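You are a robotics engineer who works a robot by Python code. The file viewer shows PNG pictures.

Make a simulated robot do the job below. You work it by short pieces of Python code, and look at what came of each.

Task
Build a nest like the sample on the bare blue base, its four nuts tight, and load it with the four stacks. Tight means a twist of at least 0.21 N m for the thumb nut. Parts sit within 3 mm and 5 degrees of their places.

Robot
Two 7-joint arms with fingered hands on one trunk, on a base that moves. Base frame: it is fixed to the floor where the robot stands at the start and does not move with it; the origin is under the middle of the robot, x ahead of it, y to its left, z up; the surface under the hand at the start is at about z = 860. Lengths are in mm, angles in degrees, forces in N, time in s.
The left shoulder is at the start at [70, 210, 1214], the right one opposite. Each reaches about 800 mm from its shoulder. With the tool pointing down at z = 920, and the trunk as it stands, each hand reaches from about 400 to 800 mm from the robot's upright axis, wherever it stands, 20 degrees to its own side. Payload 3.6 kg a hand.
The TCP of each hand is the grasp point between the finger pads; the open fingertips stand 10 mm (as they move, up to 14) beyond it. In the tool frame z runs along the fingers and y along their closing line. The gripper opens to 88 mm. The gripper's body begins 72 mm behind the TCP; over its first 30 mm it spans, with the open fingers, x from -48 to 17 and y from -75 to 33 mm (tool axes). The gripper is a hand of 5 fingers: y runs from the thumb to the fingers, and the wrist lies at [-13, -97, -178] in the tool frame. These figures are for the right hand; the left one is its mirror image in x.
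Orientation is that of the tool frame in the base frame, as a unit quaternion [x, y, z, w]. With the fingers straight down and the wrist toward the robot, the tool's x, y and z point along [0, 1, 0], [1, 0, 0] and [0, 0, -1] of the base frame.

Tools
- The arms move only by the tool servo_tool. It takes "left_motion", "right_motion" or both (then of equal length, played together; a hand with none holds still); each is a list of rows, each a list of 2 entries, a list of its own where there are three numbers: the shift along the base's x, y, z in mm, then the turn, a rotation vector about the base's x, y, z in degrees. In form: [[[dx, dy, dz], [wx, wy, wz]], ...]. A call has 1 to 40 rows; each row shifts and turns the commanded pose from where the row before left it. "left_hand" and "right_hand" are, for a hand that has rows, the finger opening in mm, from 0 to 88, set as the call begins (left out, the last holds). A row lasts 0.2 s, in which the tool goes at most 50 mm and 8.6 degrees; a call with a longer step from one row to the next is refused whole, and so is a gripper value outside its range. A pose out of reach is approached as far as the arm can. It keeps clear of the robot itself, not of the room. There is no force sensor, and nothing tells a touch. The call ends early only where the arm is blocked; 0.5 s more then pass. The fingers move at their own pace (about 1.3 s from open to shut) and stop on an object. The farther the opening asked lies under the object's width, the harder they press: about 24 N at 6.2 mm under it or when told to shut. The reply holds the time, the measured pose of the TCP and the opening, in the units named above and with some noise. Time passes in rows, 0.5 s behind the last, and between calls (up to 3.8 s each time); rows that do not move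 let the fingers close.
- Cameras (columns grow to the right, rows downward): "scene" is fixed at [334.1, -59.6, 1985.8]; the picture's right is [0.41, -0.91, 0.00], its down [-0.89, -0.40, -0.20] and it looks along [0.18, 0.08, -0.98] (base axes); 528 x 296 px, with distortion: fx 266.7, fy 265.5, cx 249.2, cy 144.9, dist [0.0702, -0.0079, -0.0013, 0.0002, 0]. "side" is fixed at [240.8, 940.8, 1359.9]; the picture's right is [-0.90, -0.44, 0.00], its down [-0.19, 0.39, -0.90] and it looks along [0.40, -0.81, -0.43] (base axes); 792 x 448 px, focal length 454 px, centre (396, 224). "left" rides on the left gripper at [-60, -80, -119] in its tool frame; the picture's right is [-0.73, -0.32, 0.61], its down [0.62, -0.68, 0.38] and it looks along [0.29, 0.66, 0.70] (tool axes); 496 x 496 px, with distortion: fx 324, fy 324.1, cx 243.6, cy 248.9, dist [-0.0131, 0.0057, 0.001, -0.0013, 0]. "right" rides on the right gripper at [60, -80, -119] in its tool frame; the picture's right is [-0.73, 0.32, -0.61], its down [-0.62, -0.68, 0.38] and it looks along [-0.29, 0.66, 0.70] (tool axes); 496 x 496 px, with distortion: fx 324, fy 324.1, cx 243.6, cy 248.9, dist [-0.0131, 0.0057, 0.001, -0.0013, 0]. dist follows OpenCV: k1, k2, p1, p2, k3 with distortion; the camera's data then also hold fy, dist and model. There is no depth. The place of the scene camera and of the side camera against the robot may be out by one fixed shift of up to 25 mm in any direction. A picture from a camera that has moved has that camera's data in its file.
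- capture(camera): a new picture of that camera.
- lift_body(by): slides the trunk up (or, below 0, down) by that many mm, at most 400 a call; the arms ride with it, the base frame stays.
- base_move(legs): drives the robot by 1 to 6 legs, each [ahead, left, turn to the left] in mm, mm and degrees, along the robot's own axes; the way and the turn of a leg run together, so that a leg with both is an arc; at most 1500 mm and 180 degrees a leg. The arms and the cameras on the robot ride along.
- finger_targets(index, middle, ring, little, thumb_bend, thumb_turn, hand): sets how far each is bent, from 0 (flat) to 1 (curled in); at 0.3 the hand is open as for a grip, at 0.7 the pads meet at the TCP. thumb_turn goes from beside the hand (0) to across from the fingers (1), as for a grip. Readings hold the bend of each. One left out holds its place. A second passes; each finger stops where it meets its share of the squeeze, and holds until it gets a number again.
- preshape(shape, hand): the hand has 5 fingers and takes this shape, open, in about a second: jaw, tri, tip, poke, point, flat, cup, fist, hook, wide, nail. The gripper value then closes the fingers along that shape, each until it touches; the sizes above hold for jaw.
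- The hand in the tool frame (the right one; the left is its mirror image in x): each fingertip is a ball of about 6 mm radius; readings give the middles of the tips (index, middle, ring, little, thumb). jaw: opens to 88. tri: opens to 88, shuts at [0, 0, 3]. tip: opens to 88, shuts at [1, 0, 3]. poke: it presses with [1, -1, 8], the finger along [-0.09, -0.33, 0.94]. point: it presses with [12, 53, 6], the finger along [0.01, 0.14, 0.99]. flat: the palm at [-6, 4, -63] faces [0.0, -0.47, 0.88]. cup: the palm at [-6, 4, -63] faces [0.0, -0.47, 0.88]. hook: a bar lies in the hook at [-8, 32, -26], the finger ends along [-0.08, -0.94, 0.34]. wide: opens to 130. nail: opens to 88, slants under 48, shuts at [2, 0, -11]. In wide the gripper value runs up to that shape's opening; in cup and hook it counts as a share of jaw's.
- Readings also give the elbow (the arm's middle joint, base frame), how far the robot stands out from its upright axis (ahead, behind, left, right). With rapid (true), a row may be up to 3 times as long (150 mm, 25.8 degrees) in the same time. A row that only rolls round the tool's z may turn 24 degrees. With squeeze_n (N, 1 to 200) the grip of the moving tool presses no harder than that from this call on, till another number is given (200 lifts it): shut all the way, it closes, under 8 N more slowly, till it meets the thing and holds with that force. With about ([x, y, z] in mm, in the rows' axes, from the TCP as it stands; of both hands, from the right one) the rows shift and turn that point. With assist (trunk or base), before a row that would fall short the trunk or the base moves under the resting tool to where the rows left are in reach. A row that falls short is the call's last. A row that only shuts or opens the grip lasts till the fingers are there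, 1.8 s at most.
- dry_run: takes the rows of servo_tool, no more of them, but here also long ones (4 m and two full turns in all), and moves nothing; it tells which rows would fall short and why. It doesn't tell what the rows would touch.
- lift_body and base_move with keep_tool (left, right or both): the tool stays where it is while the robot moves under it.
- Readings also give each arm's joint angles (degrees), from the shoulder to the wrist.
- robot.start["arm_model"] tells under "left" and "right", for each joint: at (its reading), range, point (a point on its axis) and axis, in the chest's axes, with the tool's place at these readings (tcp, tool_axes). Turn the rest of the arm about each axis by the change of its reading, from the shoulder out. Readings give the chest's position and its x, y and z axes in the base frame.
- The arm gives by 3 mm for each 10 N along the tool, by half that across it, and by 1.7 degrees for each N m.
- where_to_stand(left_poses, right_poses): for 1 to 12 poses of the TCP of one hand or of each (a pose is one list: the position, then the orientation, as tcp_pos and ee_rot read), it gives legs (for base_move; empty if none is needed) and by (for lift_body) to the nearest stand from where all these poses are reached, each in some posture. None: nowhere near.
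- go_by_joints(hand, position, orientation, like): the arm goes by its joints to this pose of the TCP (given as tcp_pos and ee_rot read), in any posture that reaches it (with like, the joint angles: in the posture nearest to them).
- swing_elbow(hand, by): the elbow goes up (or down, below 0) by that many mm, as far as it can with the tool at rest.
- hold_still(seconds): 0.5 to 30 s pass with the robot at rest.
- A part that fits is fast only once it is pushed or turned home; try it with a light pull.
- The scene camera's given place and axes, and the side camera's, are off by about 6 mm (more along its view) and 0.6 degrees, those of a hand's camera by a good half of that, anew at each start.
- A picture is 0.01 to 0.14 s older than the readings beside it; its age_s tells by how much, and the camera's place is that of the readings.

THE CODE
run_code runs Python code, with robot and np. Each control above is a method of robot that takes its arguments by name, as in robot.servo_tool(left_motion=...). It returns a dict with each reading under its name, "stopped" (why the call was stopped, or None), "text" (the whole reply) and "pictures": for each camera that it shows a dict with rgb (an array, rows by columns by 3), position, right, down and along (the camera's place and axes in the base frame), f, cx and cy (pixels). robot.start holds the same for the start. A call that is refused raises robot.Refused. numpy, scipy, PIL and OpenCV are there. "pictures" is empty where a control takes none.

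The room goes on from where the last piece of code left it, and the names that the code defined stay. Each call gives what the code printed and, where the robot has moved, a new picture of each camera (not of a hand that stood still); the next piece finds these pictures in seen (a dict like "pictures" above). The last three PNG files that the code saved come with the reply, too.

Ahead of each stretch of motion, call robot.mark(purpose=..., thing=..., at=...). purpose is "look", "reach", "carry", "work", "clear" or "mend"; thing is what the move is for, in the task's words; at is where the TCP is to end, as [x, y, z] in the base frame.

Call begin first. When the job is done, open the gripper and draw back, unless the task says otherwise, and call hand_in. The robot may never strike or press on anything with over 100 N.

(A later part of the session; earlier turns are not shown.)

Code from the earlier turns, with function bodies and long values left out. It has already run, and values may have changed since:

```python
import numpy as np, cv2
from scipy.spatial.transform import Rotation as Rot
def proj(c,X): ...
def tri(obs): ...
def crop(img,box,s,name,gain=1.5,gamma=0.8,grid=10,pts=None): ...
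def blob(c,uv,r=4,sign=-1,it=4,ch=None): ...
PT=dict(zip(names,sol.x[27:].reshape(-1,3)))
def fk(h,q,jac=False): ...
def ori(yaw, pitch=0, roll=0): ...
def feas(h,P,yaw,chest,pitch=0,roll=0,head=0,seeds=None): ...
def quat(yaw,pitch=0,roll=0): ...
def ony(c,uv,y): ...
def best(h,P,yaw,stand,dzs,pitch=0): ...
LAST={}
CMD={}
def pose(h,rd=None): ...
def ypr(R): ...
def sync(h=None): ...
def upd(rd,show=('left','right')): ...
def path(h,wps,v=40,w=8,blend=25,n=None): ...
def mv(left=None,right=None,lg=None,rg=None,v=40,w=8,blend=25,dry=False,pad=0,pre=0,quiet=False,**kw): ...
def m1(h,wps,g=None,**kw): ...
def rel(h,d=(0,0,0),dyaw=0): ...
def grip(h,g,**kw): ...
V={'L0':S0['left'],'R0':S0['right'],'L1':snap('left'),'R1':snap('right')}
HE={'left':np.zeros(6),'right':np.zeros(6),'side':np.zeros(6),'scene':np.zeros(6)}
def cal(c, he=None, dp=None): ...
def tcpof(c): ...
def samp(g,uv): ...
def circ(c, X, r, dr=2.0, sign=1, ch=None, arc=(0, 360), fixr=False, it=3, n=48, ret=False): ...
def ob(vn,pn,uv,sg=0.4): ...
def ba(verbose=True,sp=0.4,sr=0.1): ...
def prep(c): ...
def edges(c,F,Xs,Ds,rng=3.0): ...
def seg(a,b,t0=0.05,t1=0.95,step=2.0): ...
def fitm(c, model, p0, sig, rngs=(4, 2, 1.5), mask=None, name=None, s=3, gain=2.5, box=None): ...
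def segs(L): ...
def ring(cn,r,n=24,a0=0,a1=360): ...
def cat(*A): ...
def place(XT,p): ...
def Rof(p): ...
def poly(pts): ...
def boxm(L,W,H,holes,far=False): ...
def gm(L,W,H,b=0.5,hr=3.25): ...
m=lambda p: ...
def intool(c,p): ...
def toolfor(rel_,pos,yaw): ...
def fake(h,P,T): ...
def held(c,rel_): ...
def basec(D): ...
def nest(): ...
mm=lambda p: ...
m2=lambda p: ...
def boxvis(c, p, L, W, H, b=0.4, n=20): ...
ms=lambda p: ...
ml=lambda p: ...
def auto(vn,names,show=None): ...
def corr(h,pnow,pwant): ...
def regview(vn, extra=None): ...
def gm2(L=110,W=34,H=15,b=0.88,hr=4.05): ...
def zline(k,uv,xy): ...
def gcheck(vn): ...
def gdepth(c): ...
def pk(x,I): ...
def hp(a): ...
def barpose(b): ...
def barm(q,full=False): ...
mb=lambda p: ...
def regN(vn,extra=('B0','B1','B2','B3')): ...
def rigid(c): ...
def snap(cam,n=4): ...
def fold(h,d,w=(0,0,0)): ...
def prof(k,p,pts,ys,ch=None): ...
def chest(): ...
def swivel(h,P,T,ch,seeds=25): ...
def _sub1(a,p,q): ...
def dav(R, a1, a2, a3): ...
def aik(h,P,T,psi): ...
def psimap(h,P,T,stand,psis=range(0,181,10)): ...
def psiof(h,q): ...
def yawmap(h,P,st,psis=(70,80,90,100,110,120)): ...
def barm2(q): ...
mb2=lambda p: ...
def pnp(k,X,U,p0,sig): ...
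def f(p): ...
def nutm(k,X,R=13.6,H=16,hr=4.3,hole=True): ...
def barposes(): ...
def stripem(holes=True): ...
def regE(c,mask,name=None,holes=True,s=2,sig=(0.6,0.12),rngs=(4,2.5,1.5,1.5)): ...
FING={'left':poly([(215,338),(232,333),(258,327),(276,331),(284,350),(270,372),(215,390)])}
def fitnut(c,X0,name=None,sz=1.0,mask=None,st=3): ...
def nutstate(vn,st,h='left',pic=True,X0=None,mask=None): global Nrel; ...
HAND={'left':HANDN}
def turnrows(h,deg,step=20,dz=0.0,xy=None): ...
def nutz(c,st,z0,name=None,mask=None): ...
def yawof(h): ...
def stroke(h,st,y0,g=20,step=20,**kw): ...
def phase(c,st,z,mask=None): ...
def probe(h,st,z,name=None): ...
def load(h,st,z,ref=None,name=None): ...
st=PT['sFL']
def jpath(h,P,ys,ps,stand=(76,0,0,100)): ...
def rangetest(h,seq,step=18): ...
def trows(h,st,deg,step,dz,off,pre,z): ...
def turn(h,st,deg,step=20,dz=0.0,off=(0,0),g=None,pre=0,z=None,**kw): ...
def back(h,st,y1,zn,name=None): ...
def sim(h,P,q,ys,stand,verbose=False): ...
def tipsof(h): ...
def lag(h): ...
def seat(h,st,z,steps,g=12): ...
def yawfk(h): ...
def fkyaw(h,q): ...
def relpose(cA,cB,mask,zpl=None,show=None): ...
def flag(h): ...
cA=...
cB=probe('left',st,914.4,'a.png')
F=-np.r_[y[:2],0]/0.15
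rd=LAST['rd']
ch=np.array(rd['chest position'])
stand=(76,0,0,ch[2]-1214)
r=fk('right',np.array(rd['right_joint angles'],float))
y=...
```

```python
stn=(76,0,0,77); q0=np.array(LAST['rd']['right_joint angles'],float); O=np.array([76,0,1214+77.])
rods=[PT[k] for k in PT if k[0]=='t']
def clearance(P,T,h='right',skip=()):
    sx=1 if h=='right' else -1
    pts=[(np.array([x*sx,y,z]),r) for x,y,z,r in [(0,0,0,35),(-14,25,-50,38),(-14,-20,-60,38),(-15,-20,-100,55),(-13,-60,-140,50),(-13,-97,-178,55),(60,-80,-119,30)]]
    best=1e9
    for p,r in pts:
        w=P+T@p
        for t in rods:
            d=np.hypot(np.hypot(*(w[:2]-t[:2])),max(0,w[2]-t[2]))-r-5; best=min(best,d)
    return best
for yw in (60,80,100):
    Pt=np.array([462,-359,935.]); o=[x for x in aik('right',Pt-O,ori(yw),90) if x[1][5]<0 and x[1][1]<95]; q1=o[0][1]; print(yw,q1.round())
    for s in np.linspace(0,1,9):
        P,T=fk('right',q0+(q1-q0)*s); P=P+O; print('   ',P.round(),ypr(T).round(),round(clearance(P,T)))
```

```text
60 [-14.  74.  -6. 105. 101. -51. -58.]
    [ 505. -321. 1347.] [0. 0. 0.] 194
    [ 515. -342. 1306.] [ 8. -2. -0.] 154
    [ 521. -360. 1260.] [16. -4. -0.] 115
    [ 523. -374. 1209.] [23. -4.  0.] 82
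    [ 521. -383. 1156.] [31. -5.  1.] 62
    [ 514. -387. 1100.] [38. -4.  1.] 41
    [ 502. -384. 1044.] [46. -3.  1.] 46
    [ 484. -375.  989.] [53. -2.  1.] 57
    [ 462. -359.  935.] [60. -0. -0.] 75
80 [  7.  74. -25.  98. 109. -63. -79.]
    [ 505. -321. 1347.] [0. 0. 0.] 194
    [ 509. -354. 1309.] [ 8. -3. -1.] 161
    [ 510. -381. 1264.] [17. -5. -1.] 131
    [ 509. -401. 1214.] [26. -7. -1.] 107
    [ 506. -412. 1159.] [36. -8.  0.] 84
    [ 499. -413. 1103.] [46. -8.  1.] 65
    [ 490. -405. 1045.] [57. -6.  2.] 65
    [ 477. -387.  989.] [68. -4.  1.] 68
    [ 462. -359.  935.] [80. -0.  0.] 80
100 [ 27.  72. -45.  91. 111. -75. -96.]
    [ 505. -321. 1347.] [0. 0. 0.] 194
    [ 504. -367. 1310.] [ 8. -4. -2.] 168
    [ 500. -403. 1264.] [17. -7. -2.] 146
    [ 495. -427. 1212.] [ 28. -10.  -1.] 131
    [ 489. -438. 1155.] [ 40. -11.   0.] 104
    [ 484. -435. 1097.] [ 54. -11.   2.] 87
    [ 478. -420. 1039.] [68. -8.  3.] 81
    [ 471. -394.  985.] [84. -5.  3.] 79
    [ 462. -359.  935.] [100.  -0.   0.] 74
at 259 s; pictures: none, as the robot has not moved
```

```python
robot.mark(purpose='clear',thing='far-left thumb nut',at=[563,165,1011])
rd=robot.lift_body(by=100); fold('left',[0,0,100]); fold('right',[0,0,100]); upd(rd); print(rd['chest position'])
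robot.mark(purpose='clear',thing='far-left thumb nut',at=[552,351,985])
m1('left',[(np.array([552,351,985.]),ori(-110))],g=70,v=45)
robot.mark(purpose='reach',thing='third thumb nut',at=[462,-359,935])
qq=Rot.from_matrix(ori(80)).as_quat()
rd=robot.go_by_joints(hand='right',position=[462.,-359.,935.],orientation=[float(x) for x in qq],like=[7,74,-25,98,109,-63,-79])
CMD['right']=(np.array([462,-359,935.]),ori(80)); upd(rd); print(rd['text'])
```

```text
t=261.0 left pos [ 564.9  166.1 1011.6] ypr [-128.64    0.36    0.01] gap 43.8 err [1.8 1.1 0.4] rot [-0.29  0.22  0.36]
t=261.0 right pos [ 510.2 -323.2 1343. ] ypr [ 0.16 -0.24  0.08] gap 86.5 err [ 1.5 -1.5 -2.2] rot [-0.    0.16  0.  ]
[78.4, -0.4, 1288.4]
t=262.8 left pos [553.7 350.8 984.7] ypr [-110.04    0.45    0.08] gap 67.9 err [ 1.7 -0.2 -0.3] rot [-0.45  0.08 -0.04]
["left joints allow a turn about the tool's z of: [20.0, -70.0]"]
t=265.8 left pos [553.8 350.5 985. ] ypr [-110.15    0.23    0.04] gap 67.9 err [ 1.8 -0.5  0. ] rot [-0.23  0.04 -0.15]
t=265.8 right pos [ 462.2 -358.   934.7] ypr [79.79 -0.    0.  ] gap 86.5 err [ 0.2  1.  -0.3] rot [ 0.    0.   -0.21]
time: 265.8
left_tcp_pos: [553.8, 350.5, 985.0]
left_ee_rot: [0.985, -0.175, 0.0, 0.002]
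left_finger_gap: 67.9
left_shape: tri
left_bend: [0.39, 0.39, 0.95, 0.96, 0.39, 0.99]
left_fingertips: [[-7.5, 41.4, 3.5], [8.7, 41.1, 3.1], [20.9, -5.4, -47.2], [31.0, -6.3, -52.6], [-0.4, -42.0, 1.6]]
left_joint angles: [85.4, 59.6, -107.5, 70.8, 132.6, -78.9, -110.3]
left_elbow: [325.6, 458.2, 1266.5]
right_tcp_pos: [462.2, -358.0, 934.7]
right_ee_rot: [0.089, 0.996, 0.0, 0.0]
right_finger_gap: 86.5
right_shape: tri
right_bend: [0.31, 0.3, 0.95, 0.96, 0.3, 0.97]
right_fingertips: [[6.8, 49.1, 2.2], [-6.5, 49.1, 3.3], [-20.9, -6.5, -46.4], [-31.2, -7.5, -51.6], [-0.4, -49.7, 1.2]]
right_joint angles: [4.2, 74.9, -22.9, 99.2, 109.2, -62.5, -78.8]
right_elbow: [181.5, -502.2, 1199.8]
trunk travel left (down, up): [-824.0, 116.0]
robot x, y, heading: [74.0, 3.0, -0.2]
stands out: [569.0, 267.0, 528.0, 570.0]
chest position: [78.6, -0.2, 1287.3]
chest axes: [[1.0, 0.0, -0.0022], [0.0, 1.0, 0.0002], [0.0022, -0.0002, 1.0]]
at 266 s; pictures: scene, right, left, side
```

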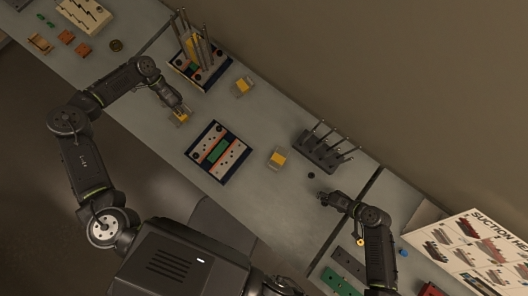

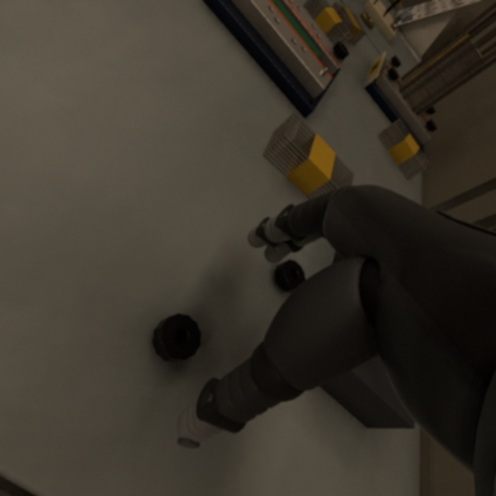

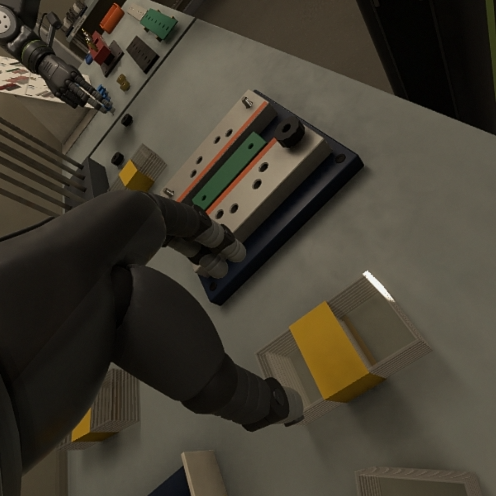

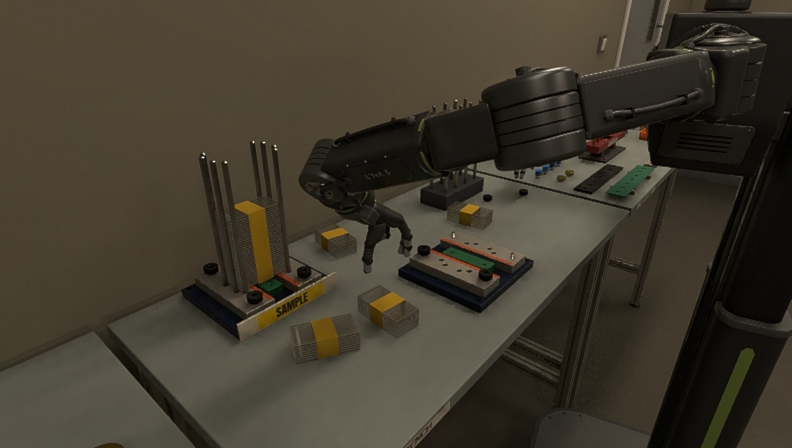

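```python
def mirror(m):
    o=np.zeros_like(m); o[:,:488]=m[:,:488][:,::-1]; o[:,488:]=o[:,487:488]; return o
HAND['right']=mirror(HAND['left']); FING['right']=mirror(FING['left'])
V['R3']=c=snap('right',8); k=cal(c); print(HE, tcpof(c)[0], ypr(tcpof(c)[1]))
r_=fitnut(c,np.array([462,-359,876.3]),'a.png',sz=0.3); print(r_[0],r_[2]); n3=r_[0][:3].copy()
r_=fitnut(c,np.array([546,-268.3,876.3]),None,sz=0.3); print(r_[0],r_[2])
P,T=tcpof(c)
pts=[proj(k,P+T@t) for t in c['tips'][[0,1,4]]]+[proj(k,PT[n]) for n in ['kNR','kFL','sFR','sNR','dF']]
crop(c,(0,0,496,496),2,'b.png',gain=2.2,grid=20,pts=pts)
print(np.round(pts,1))
```

```text
{'left': array([-3.16,  1.02, -2.19,  0.09,  0.16,  0.26]), 'right': array([-0.34,  0.3 , -0.46,  0.13, -0.01,  0.03]), 'side': array([ 4.92,  1.1 , 11.94,  0.01,  0.12,  0.02]), 'scene': array([ 7.47, -0.62, 13.35, -0.67, -0.18,  0.03])} [ 462.12 -358.97  935.6 ] [79.81  0.06 -0.01]
[ 463.96 -358.45  875.66    0.     -0.65   -1.39] (104, 0.31)
[ 547.77 -266.84  876.07    0.     -1.01    0.89] (97, 0.22)
[[255.3 234.5]
 [270.4 249.8]
 [191.4 418.1]
 [217.6  -8.4]
 [335.3  65.8]
 [326.8  67.8]
 [252.9 -25. ]
 [309.4  50.7]]
at 266 s; pictures: a.png, b.png
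```

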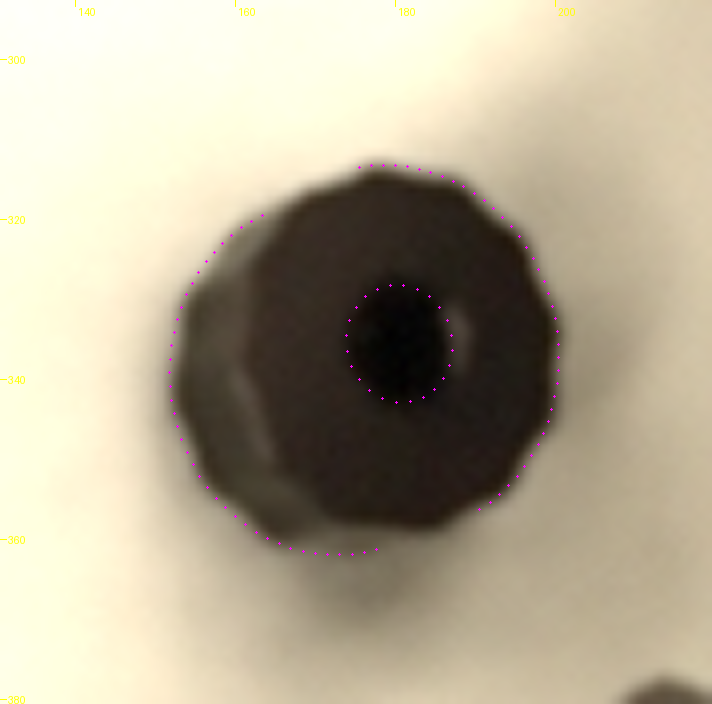

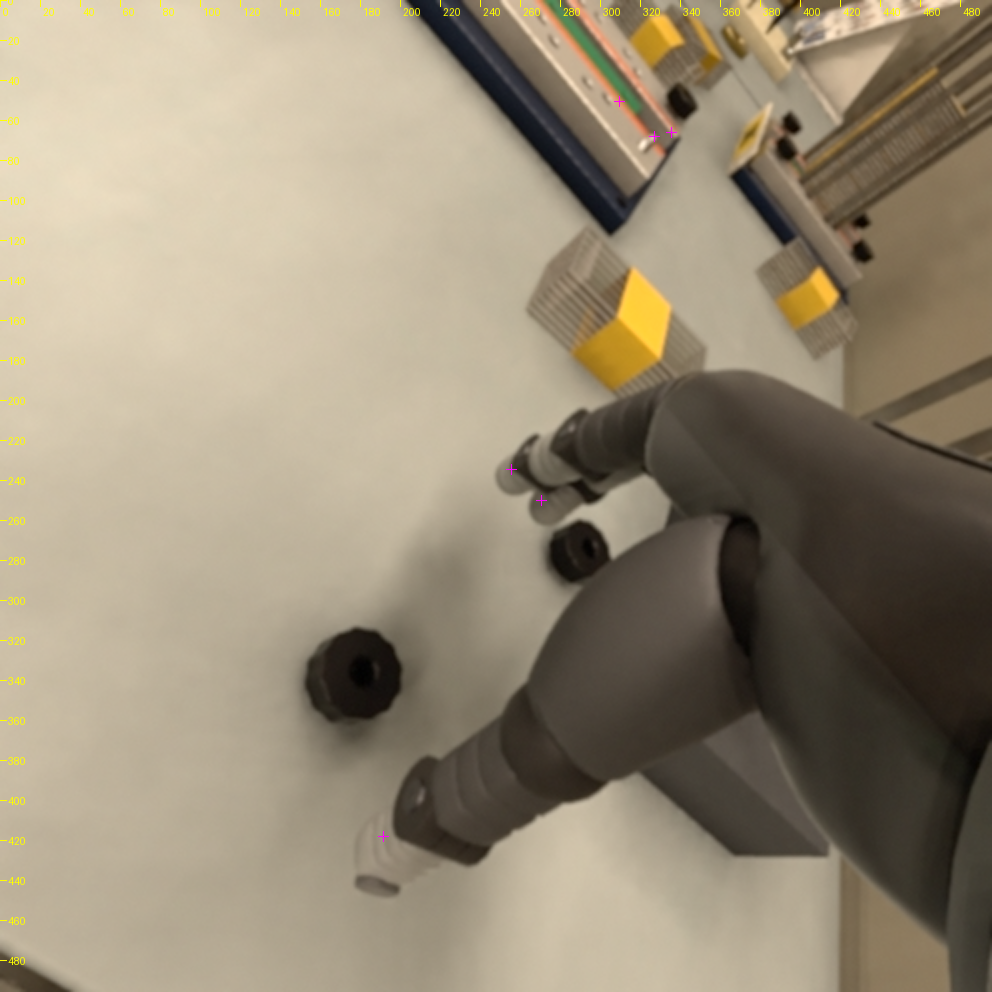

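```python
V['L44']=cl=snap('left',8); kl=cal(cl); Pl,Tl=tcpof(cl)
def tipring(k,P,T,tips,r=5.2):
    out=[]
    for t in tips:
        X=P+T@t; u=proj(k,X); s=k['f']/((X-k['position'])@k['along'])*r
        out+=[u+s*np.array([np.cos(a),np.sin(a)]) for a in np.linspace(0,6.28,16)]
    return out
from PIL import Image, ImageDraw
def show(c,box,s,pts,gain=3):
    im=crop(c,box,s,None,gain=gain); d=ImageDraw.Draw(im)
    for q in pts:
        x=(q[0]-box[0]+.5)*s-.5;y=(q[1]-box[1]+.5)*s-.5; d.ellipse([x-1.2,y-1.2,x+1.2,y+1.2],fill=(255,0,255))
    return im
A=show(cl,(187,215,267,295),6,tipring(kl,Pl,Tl,cl['tips'][[0,1]])); B=show(c,(230,210,310,290),6,tipring(k,P,T,c['tips'][[0,1]]))
C=show(cl,(245,365,325,445),6,tipring(kl,Pl,Tl,cl['tips'][[4]])); D=show(c,(160,380,240,460),6,tipring(k,P,T,c['tips'][[4]]))
W_=Image.new('RGB',(960,960)); W_.paste(A,(0,0)); W_.paste(B,(480,0)); W_.paste(C,(0,480)); W_.paste(D,(480,480)); W_.save('a.png')
# old left views with a wide opening
for kk,v in V.items():
    if kk[0]=='L' and 'tips' in v and v['tips'][0][1]>45: print(kk,v['tips'][[0,1,4]].tolist())
```

```text
L1 [[-4.9, 48.6, 1.5], [8.7, 50.6, 3.4], [-0.6, -49.8, 0.8]]
L14 [[-6.8, 45.3, 3.8], [8.3, 47.7, 3.6], [0.0, -47.6, 3.0]]
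L23 [[-8.2, 45.1, 3.3], [7.2, 44.6, 4.5], [-0.5, -45.9, 2.4]]
at 266 s; pictures: a.png
```

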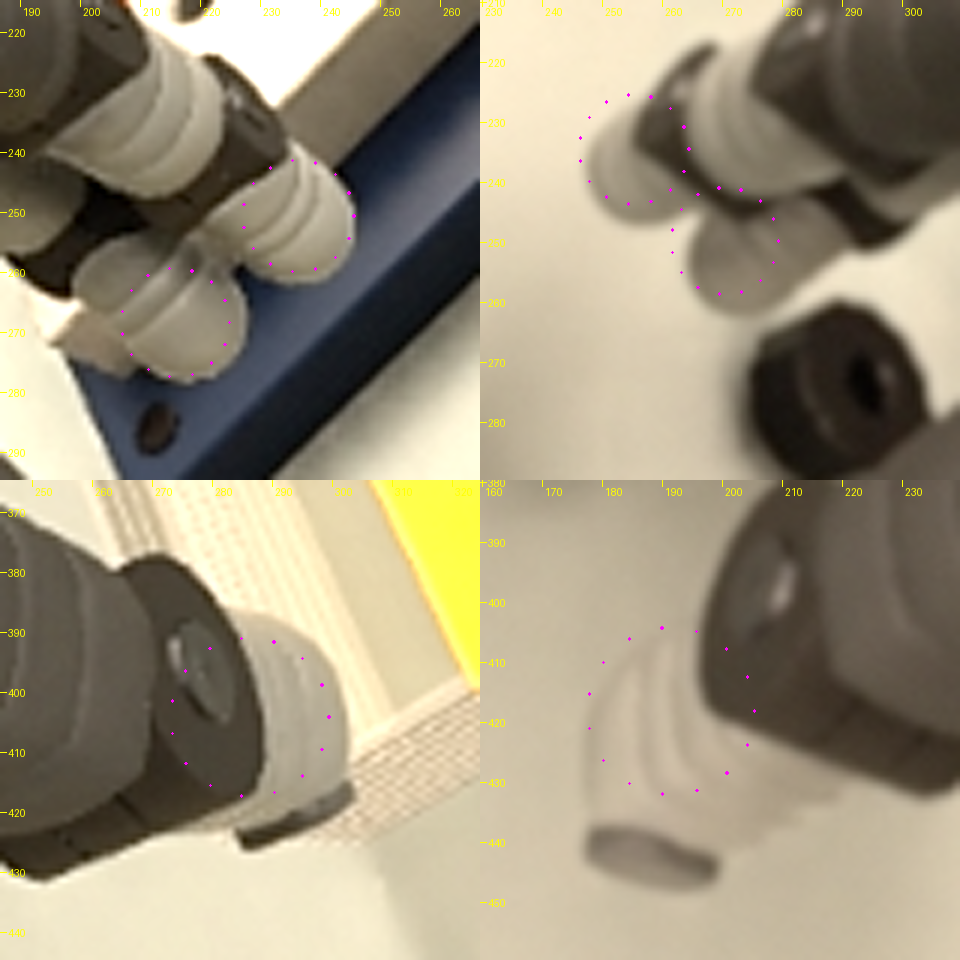

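```python
fold('right',[0.1,0.3,0.2])
robot.mark(purpose='reach',thing='third thumb nut',at=[462.6,-357.8,873.3])
tg=[(np.array([462.6,-357.8,895.]),ori(80)),(np.array([462.6,-357.8,873.3]),ori(80))]
print(m1('right',tg,g=44,v=14,dry=True))
```

```text
6 rows: every row is in reach
right fingertips at the last pose, as now bent (base frame): [[464.0, -309.0, 871.0], [478.0, -310.0, 870.0], [482.0, -368.0, 919.0], [492.0, -370.0, 925.0], [454.0, -407.0, 872.0]]
{'stopped': None, 'text': 'every row is in reach\nright fingertips at the last pose, as now bent (base frame): [[464.0, -309.0, 871.0], [478.0, -310.0, 870.0], [482.0, -368.0, 919.0], [492.0, -370.0, 925.0], [454.0, -407.0, 872.0]]', 'every row is in reach': '', 'right fingertips at the last pose, as now bent (base frame)': [[464.0, -309.0, 871.0], [478.0, -310.0, 870.0], [482.0, -368.0, 919.0], [492.0, -370.0, 925.0], [454.0, -407.0, 872.0]], 'pictures': {}}
at 266 s; pictures: scene, side
```

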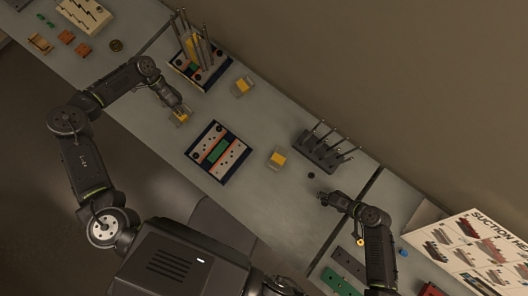

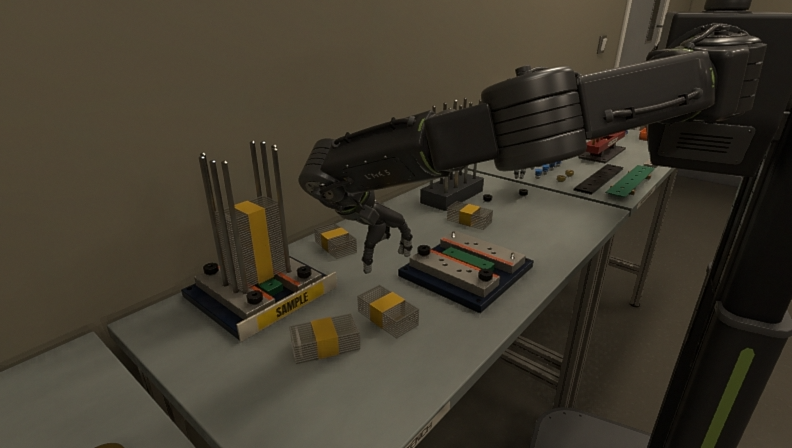

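```python
m1('right',tg,g=44,v=14)
V['R4']=c=snap('right',8); k=cal(c); P,T=tcpof(c); print(P, LAST['rd']['right_joint angles'])
r_=fitnut(c,np.array([463.9,-358.4,876.0]),'a.png',sz=0.5,mask=FING['right']); print(r_[0],r_[2],intool(c,np.r_[r_[0][:3],0,0,0])[0])
show(c,(180,240,310,400),5,tipring(k,P,T,c['tips'][[0,1,4]],5.6),gain=4).save('b.png')
```

```text
t=267.5 right pos [ 462.6 -357.6  872. ] ypr [79.79  0.1   0.12] gap 43.4 err [ 0.   0.2 -1.3] rot [ 0.12  0.1  -0.21]
["right joints allow a turn about the tool's z of: [40.0, -130.0]"]
[ 462.57 -357.09  872.36] [5.3, 66.2, -26.6, 91.0, 103.8, -61.9, -84.0]
[ 464.17 -358.69  875.84    0.      0.63   -1.22] (103, 0.32) [-1.86 -1.28 -3.49]
at 267 s; pictures: scene, right, side, a.png, b.png
```

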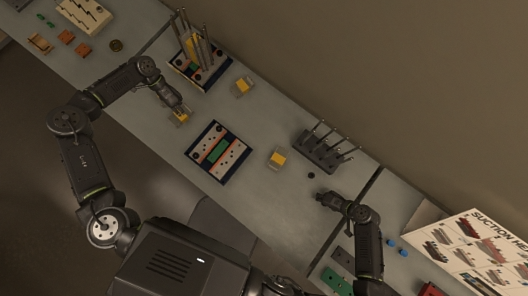

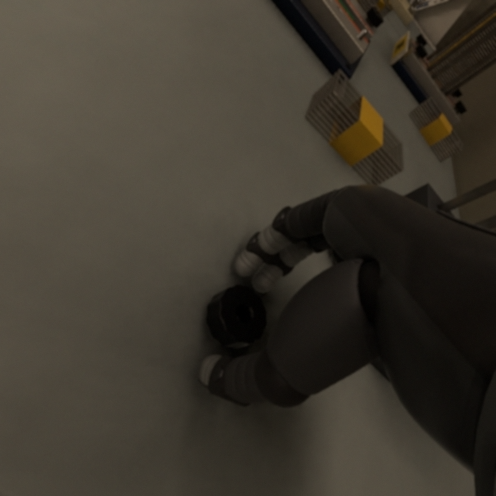

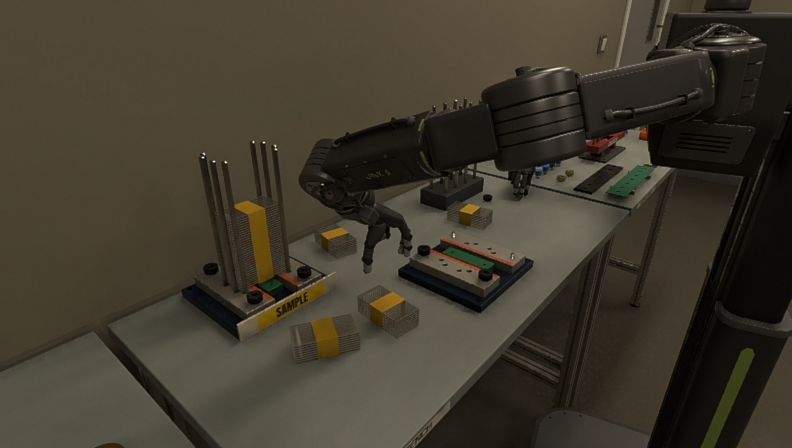

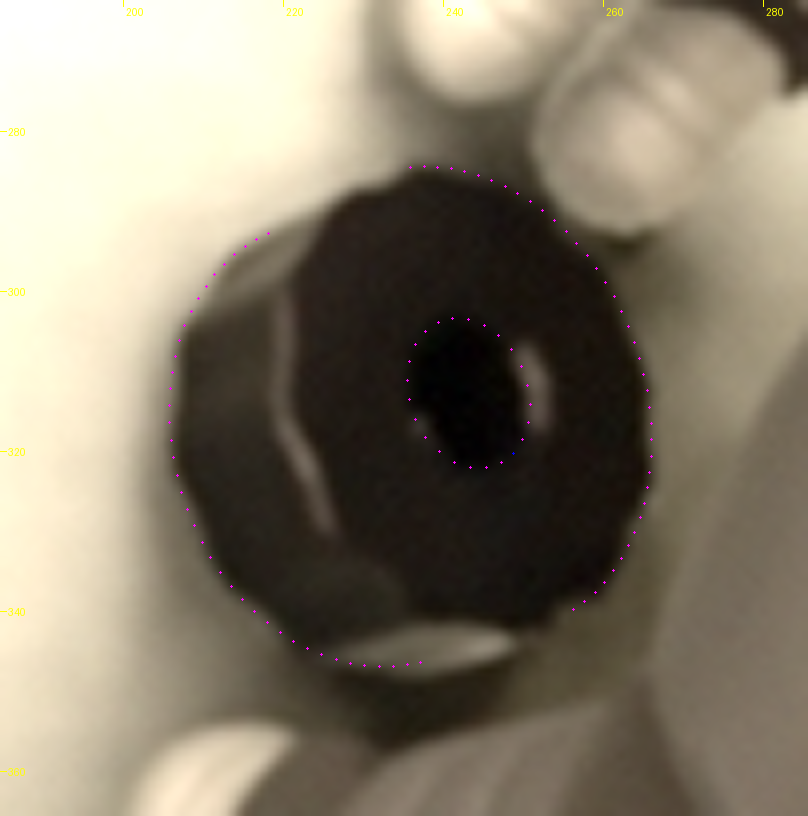

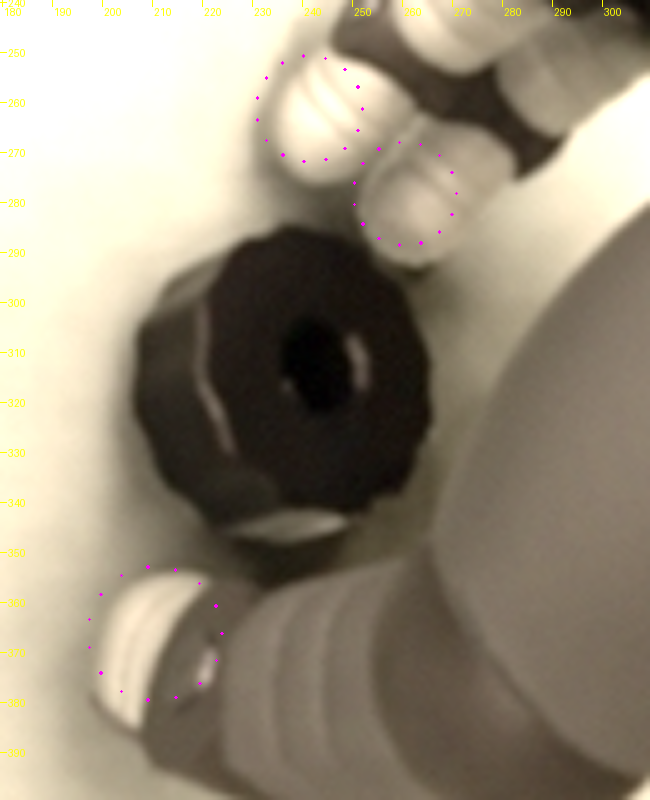

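```python
grip('right',19)
st=PT['sNR'].copy(); st[2]=909.3
robot.mark(purpose='carry',thing='third thumb nut',at=[float(st[0]),float(st[1]),933])
tg=[(np.array([462.6,-357.8,900.]),ori(80)),(np.array([455,-310,948.]),ori(88)),(np.r_[st[0]+4,st[1]-25,948],ori(165)),(np.r_[st[:2],933],ori(172))]
r=m1('right',tg,v=40,dry=True)
if r['text'].startswith('every row'):
    m1('right',tg,v=40,pre=1); print(LAST['rd']['right_joint angles'],psiof('right',LAST['rd']['right_joint angles']))
```

```text
t=268.7 right pos [ 462.6 -357.8  872. ] ypr [79.79 -0.    0.  ] gap 23.5 err [ 0.   0.  -1.3] rot [ 0.    0.   -0.21]
 tips [[7.0, 17.6, 2.9], [-8.1, 17.5, 2.3], [-20.9, -5.9, -49.6], [-30.2, -7.6, -54.1], [1.3, -13.6, 1.4]]
15 rows: every row is in reach
right fingertips at the last pose, as now bent (base frame): [[372.0, 91.0, 930.0], [375.0, 105.0, 931.0], [400.0, 115.0, 982.0], [402.0, 124.0, 987.0], [406.0, 92.0, 931.0]]
t=273.1 right pos [390.1  94.6 931.9] ypr [171.72   0.26  -0.22] gap 22.5 err [-0.8 -1.1 -1.1] rot [ 0.26  0.23 -0.28]
["right joints allow a turn about the tool's z of: [60.0, -50.0]"]
[76.0, 0.2, -106.5, 82.9, 116.3, -72.7, -97.3] 93.48723920665954
at 273 s; pictures: scene, right, side
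```

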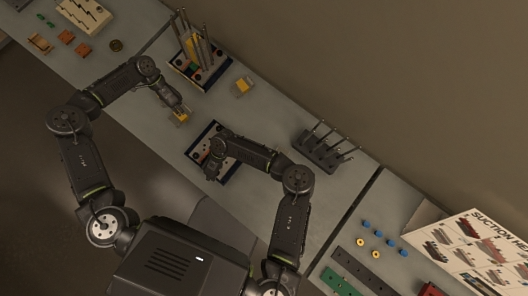

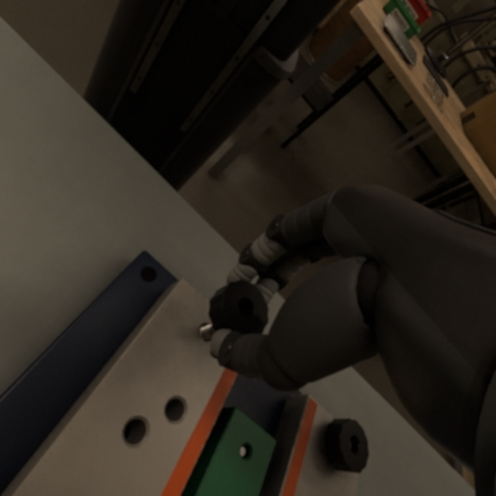

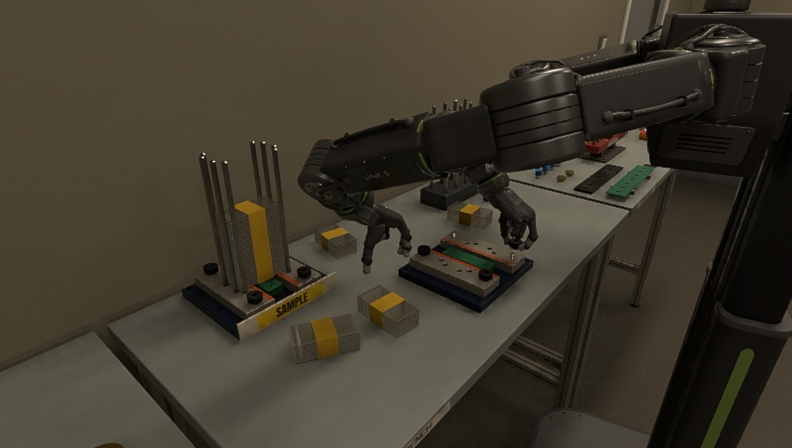

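```python
V['R5']=c=snap('right',8); regE(c,HAND['right'],'b.png',sig=(2.0,0.3),rngs=(6,4,2.5,1.5)); k=cal(c); P,T=tcpof(c)
r_=fitnut(c,P+T@np.array([-1.5,0.5,-3.6]),'a.png',sz=1.5,mask=FING['right']); print('nut-st',r_[0][:3]-st,r_[0][3:],r_[2],'in tool',intool(c,np.r_[r_[0][:3],0,0,0])[0],'P-cmd',P-CMD['right'][0])
Nrel=intool(c,np.r_[r_[0][:3],0,0,0]); Xn=r_[0][:3].copy()
V['L45']=cl=snap('left',8); regE(cl,HAND['left'],sig=(1.5,0.2)); kl=cal(cl)
pts=[proj(kl,Xn+[13.65*np.cos(a),13.65*np.sin(a),dz]) for a in np.linspace(0,6.28,24) for dz in (0,-11.8)]+[proj(kl,st)]+tipring(kl,P,T,c['tips'][[0,1,4]],5.6)
u=proj(kl,Xn); show(cl,(int(u[0])-40,int(u[1])-35,int(u[0])+40,int(u[1])+45),10,pts).save('c.png')
```

```text
regE dp [-0.52 -4.15 -1.41  0.23  0.15  0.  ] n 79 med 0.3
nut-st [-3.26 -2.73 25.37] [ 0.    1.77 -0.69] (95, 0.4) in tool [-1.88  2.11 -3.39] P-cmd [-1.45 -4.86 -1.74]
  regE dp [-1.29 -1.87 -1.45  0.05 -0.05  0.26] n 223 med 0.22
at 273 s; pictures: b.png, a.png, c.png
```

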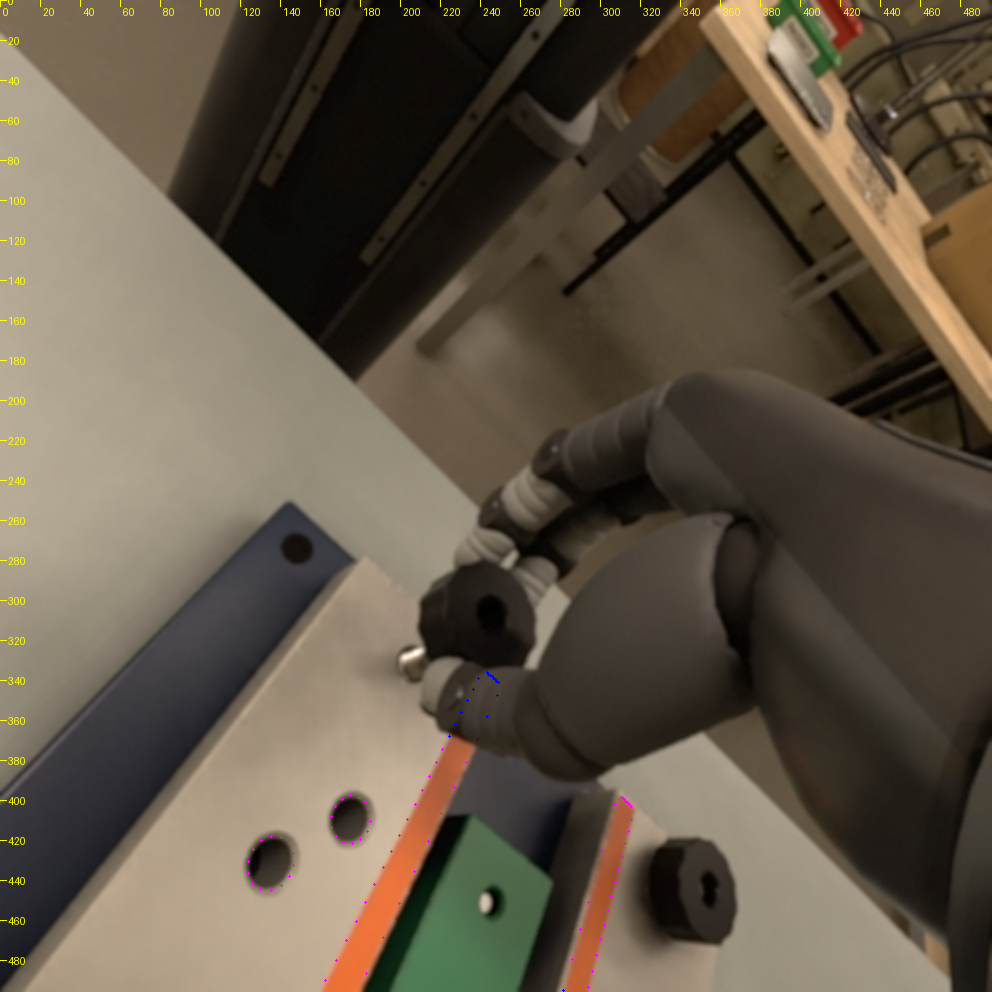

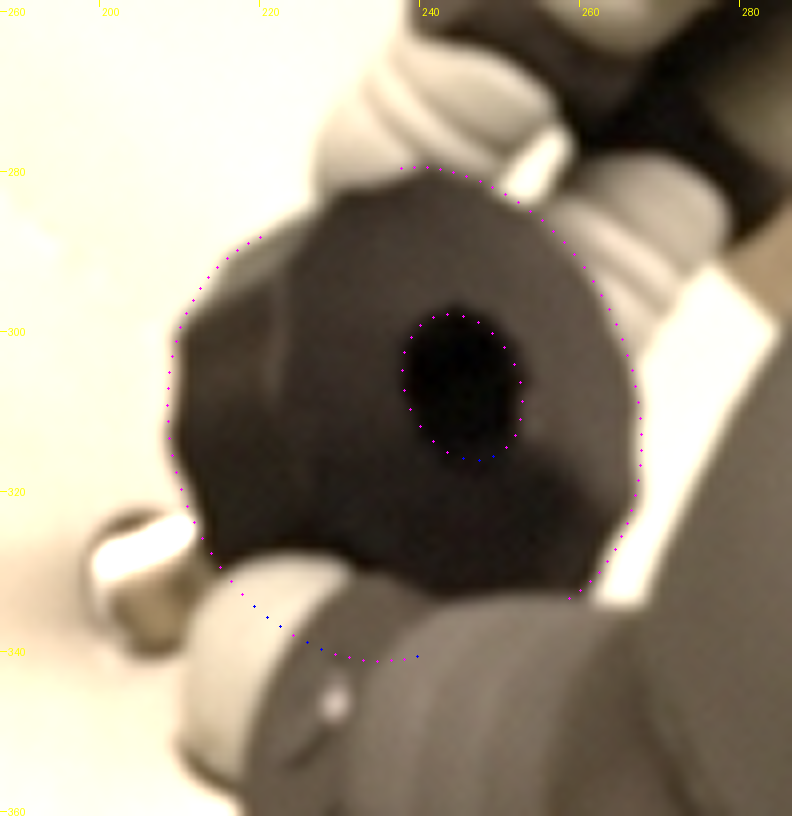

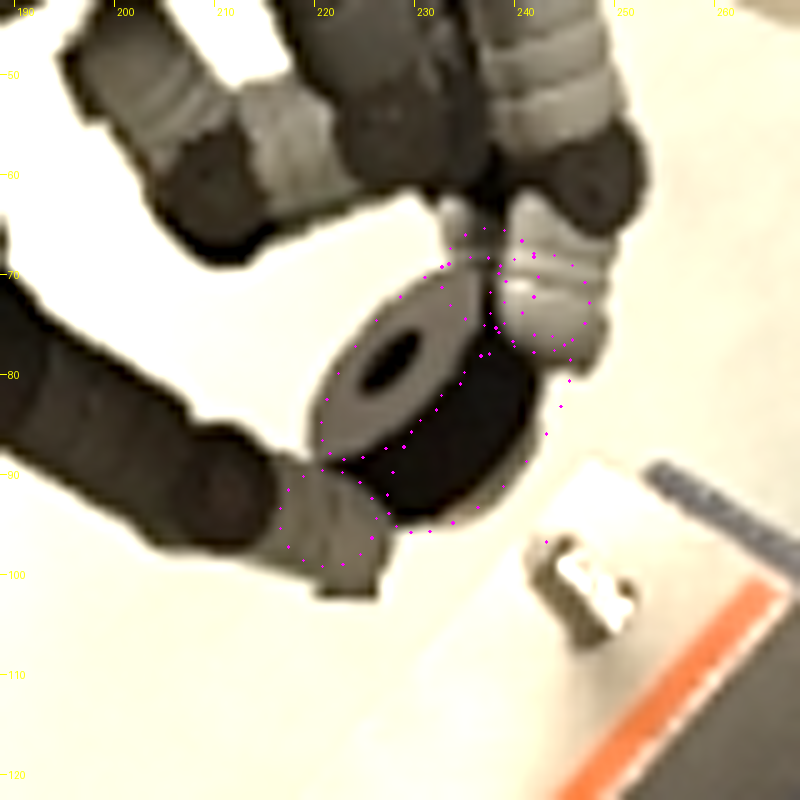

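```python
ur=proj(k,Xn); ul=blob(cl,np.array([227.6,78.5]),4); print(ur,ul)
X=tri([(k,ur),(kl,ul)]); print(X)
Xt=X[0] if isinstance(X,tuple) else X
print(Xt-st, proj(k,Xt)-ur, proj(kl,Xt)-ul)
print('stud R',proj(k,st),'stud L',proj(kl,st))
show(c,(185,305,235,355),14,[proj(k,st+[3.0*np.cos(a),3.0*np.sin(a),0]) for a in np.linspace(0,6.28,20)]+[proj(k,st+[4*np.cos(a),4*np.sin(a),-11.5]) for a in np.linspace(0,6.28,20)],gain=2).save('a.png')
show(cl,(228,80,268,120),18,[proj(kl,st+[3.0*np.cos(a),3.0*np.sin(a),0]) for a in np.linspace(0,6.28,20)]+[proj(kl,st+[4*np.cos(a),4*np.sin(a),-11.5]) for a in np.linspace(0,6.28,20)],gain=1.3).save('b.png')
```

```text
[246.   306.64] [227.5   78.85]
(array([389.16,  91.79, 936.21]), [0.9706639253515212, 0.44186544764778923])
[-1.76 -3.89 26.91] [-0.51  0.82] [ 0.08 -0.43]
stud R [218.51 327.04] stud L [243.19  96.76]
at 273 s; pictures: a.png, b.png
```

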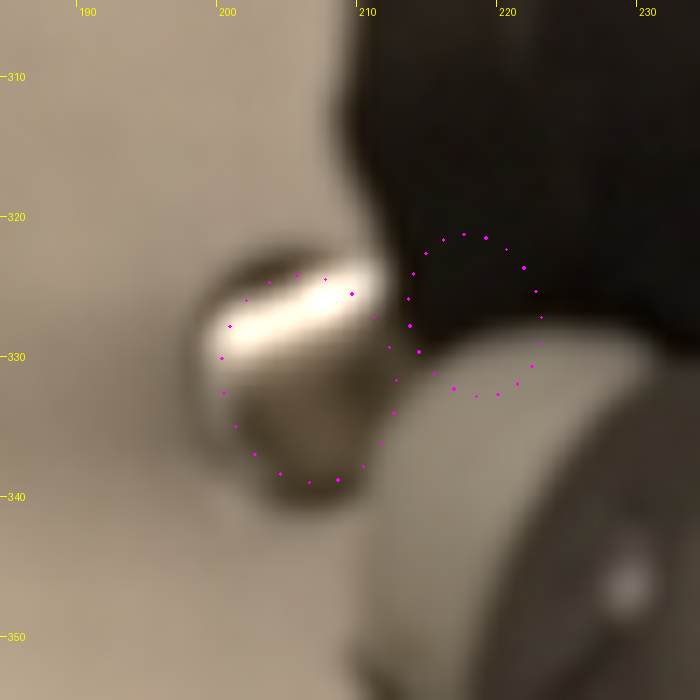

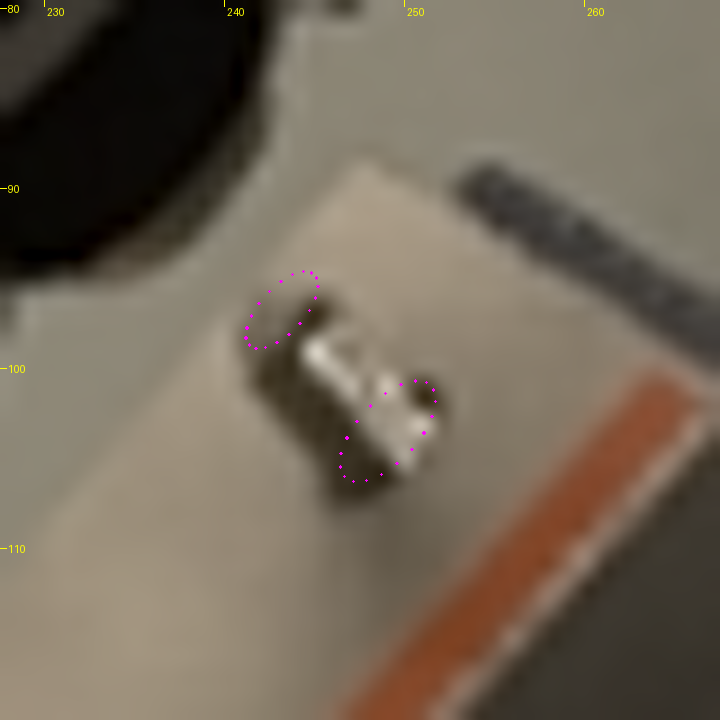

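```python
c0=dict(V['R4']); he0=HE['right'].copy(); p0=cal(c0)['position']; T0=tcpof(c0)[1]
J=np.array([T0.T@(cal(c0,he0+np.eye(6)[i])['position']-p0) for i in range(3)]).T; print(J.round(2))
HE['right']=he0+np.r_[np.linalg.solve(J,[1.8,1.1,-0.2]),0,0,0]; print(HE['right'])
c=V['R5']; c.pop('dp',None); regE(c,HAND['right'],sig=(2.0,0.3),rngs=(6,4,2.5,1.5)); print(intool(c,np.r_[Xt,0,0,0])[0], tcpof(c)[0]-CMD['right'][0])
rel('right',(2.0,3.7,-6.5))
def both(st,X0,vn,vl,pic=True):
    V[vn]=c=snap('right',8); regE(c,HAND['right'],sig=(2.0,0.3),rngs=(6,4,2.5,1.5)); k=cal(c); P,T=tcpof(c)
    r_=fitnut(c,X0,'a.png' if pic else None,sz=1.5,mask=FING['right']); Xn=r_[0][:3]
    V[vl]=cl=snap('left',8); regE(cl,HAND['left'],sig=(1.5,0.2)); kl=cal(cl); ul=proj(kl,Xn); 
    r2=fitnut(cl,Xn,'b.png' if pic else None,sz=1.0); 
    X,e=tri([(k,proj(k,Xn)),(kl,proj(kl,r2[0][:3]))])
    print('  R',Xn-st,r_[0][4:],r_[2],'L',r2[0][:3]-st,r2[2],'tri',X-st,np.round(e,2),'in tool',intool(c,np.r_[X,0,0,0])[0],'P-cmd',P-CMD['right'][0],c['tips'][[0,1,4]].tolist())
    return X
X=both(st,st+[0,0,20.2],'R6','L46')
```

```text
[[ 1. -0.  0.]
 [-0.  1. -0.]
 [ 0.  0.  1.]]
[ 1.46  1.4  -0.66  0.13 -0.01  0.03]
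  regE dp [ 0.63 -2.32 -1.72  0.2   0.13 -0.06] n 78 med 0.36
[ 1.02  1.35 -5.26] [-0.3  -3.03 -2.05]
  regE dp [ 0.61 -2.3  -1.72  0.2   0.12 -0.07] n 78 med 0.35
  regE dp [-1.27 -1.96 -1.57  0.03 -0.05  0.25] n 226 med 0.3
  R [ 1.15  2.75 19.56] [-9.94 -2.05] (70, 0.61) L [ 2.15  2.39 21.15] (79, 0.77) tri [ 1.92  1.88 20.89] [0.05 0.04] in tool [-5.15 -1.53  0.8 ] P-cmd [-0.33 -3.01 -2.05] [[6.8, 16.7, 2.1], [-7.4, 15.5, 2.1], [1.7, -16.3, 1.8]]
at 273 s; pictures: a.png, b.png
```

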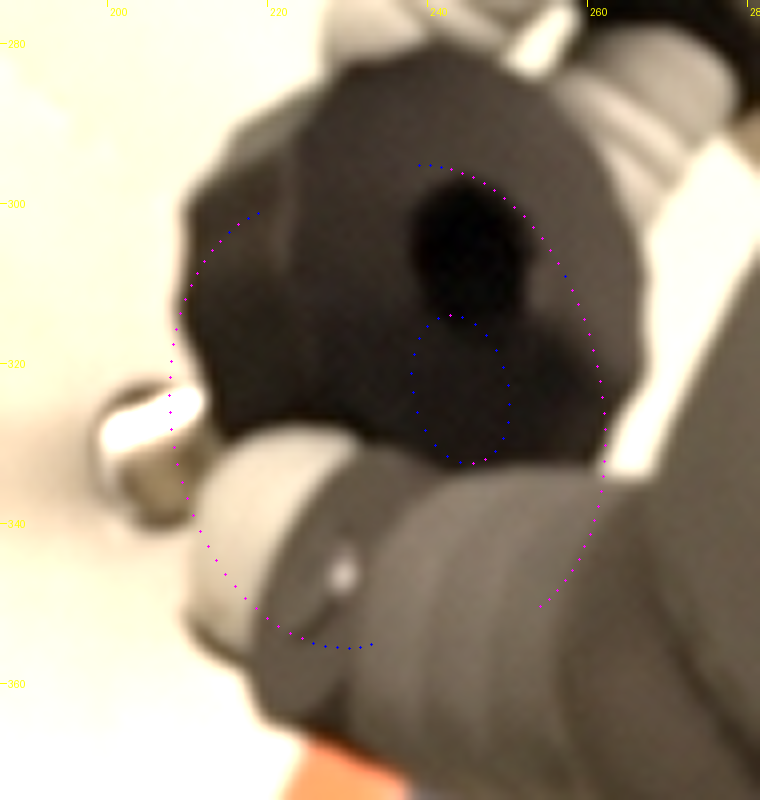

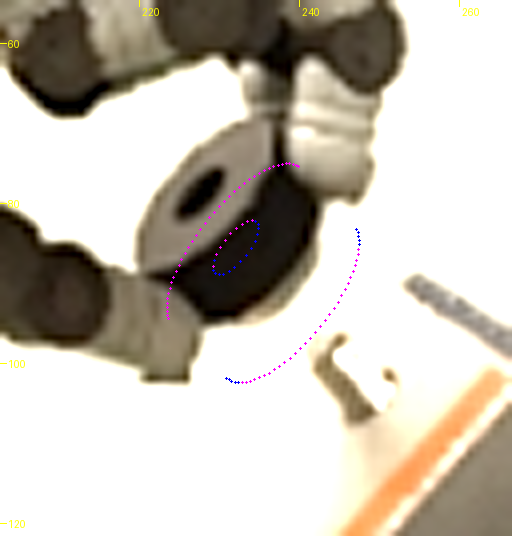

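```python
print(rel('right',(2.0,3.7,-6.5)))
m1('right',[rel('right',(2.0,3.7,-6.5))],v=8)
X=both(st,st+[0,0,20.2],'R6','L46')
```

```text
(array([392.93,  99.38, 926.5 ]), array([[-0.14, -0.99,  0.  ],
       [-0.99,  0.14,  0.  ],
       [ 0.  ,  0.  , -1.  ]]))
t=273.7 right pos [391.7  98.4 925. ] ypr [171.72   0.26  -0.22] gap 22.5 err [-1.2 -1.  -1.5] rot [ 0.26  0.23 -0.28]
["right joints allow a turn about the tool's z of: [60.0, -40.0]"]
  regE dp [-0.08 -1.05 -1.94  0.05  0.18 -0.16] n 78 med 0.3
  regE dp [-1.23 -2.37 -1.67  0.06 -0.05  0.24] n 230 med 0.3
  R [-2.05  1.   19.4 ] [ 1.61 -1.09] (98, 0.36) L [-0.33 -0.43 19.77] (104, 0.2) tri [-0.67  0.13 20.38] [1.4  0.63] in tool [ 0.63  1.83 -4.56] P-cmd [-0.79 -3.19 -1.39] [[6.8, 16.7, 2.1], [-7.4, 15.5, 2.1], [1.7, -16.3, 1.8]]
at 274 s; pictures: scene, right, side, a.png, b.png
```

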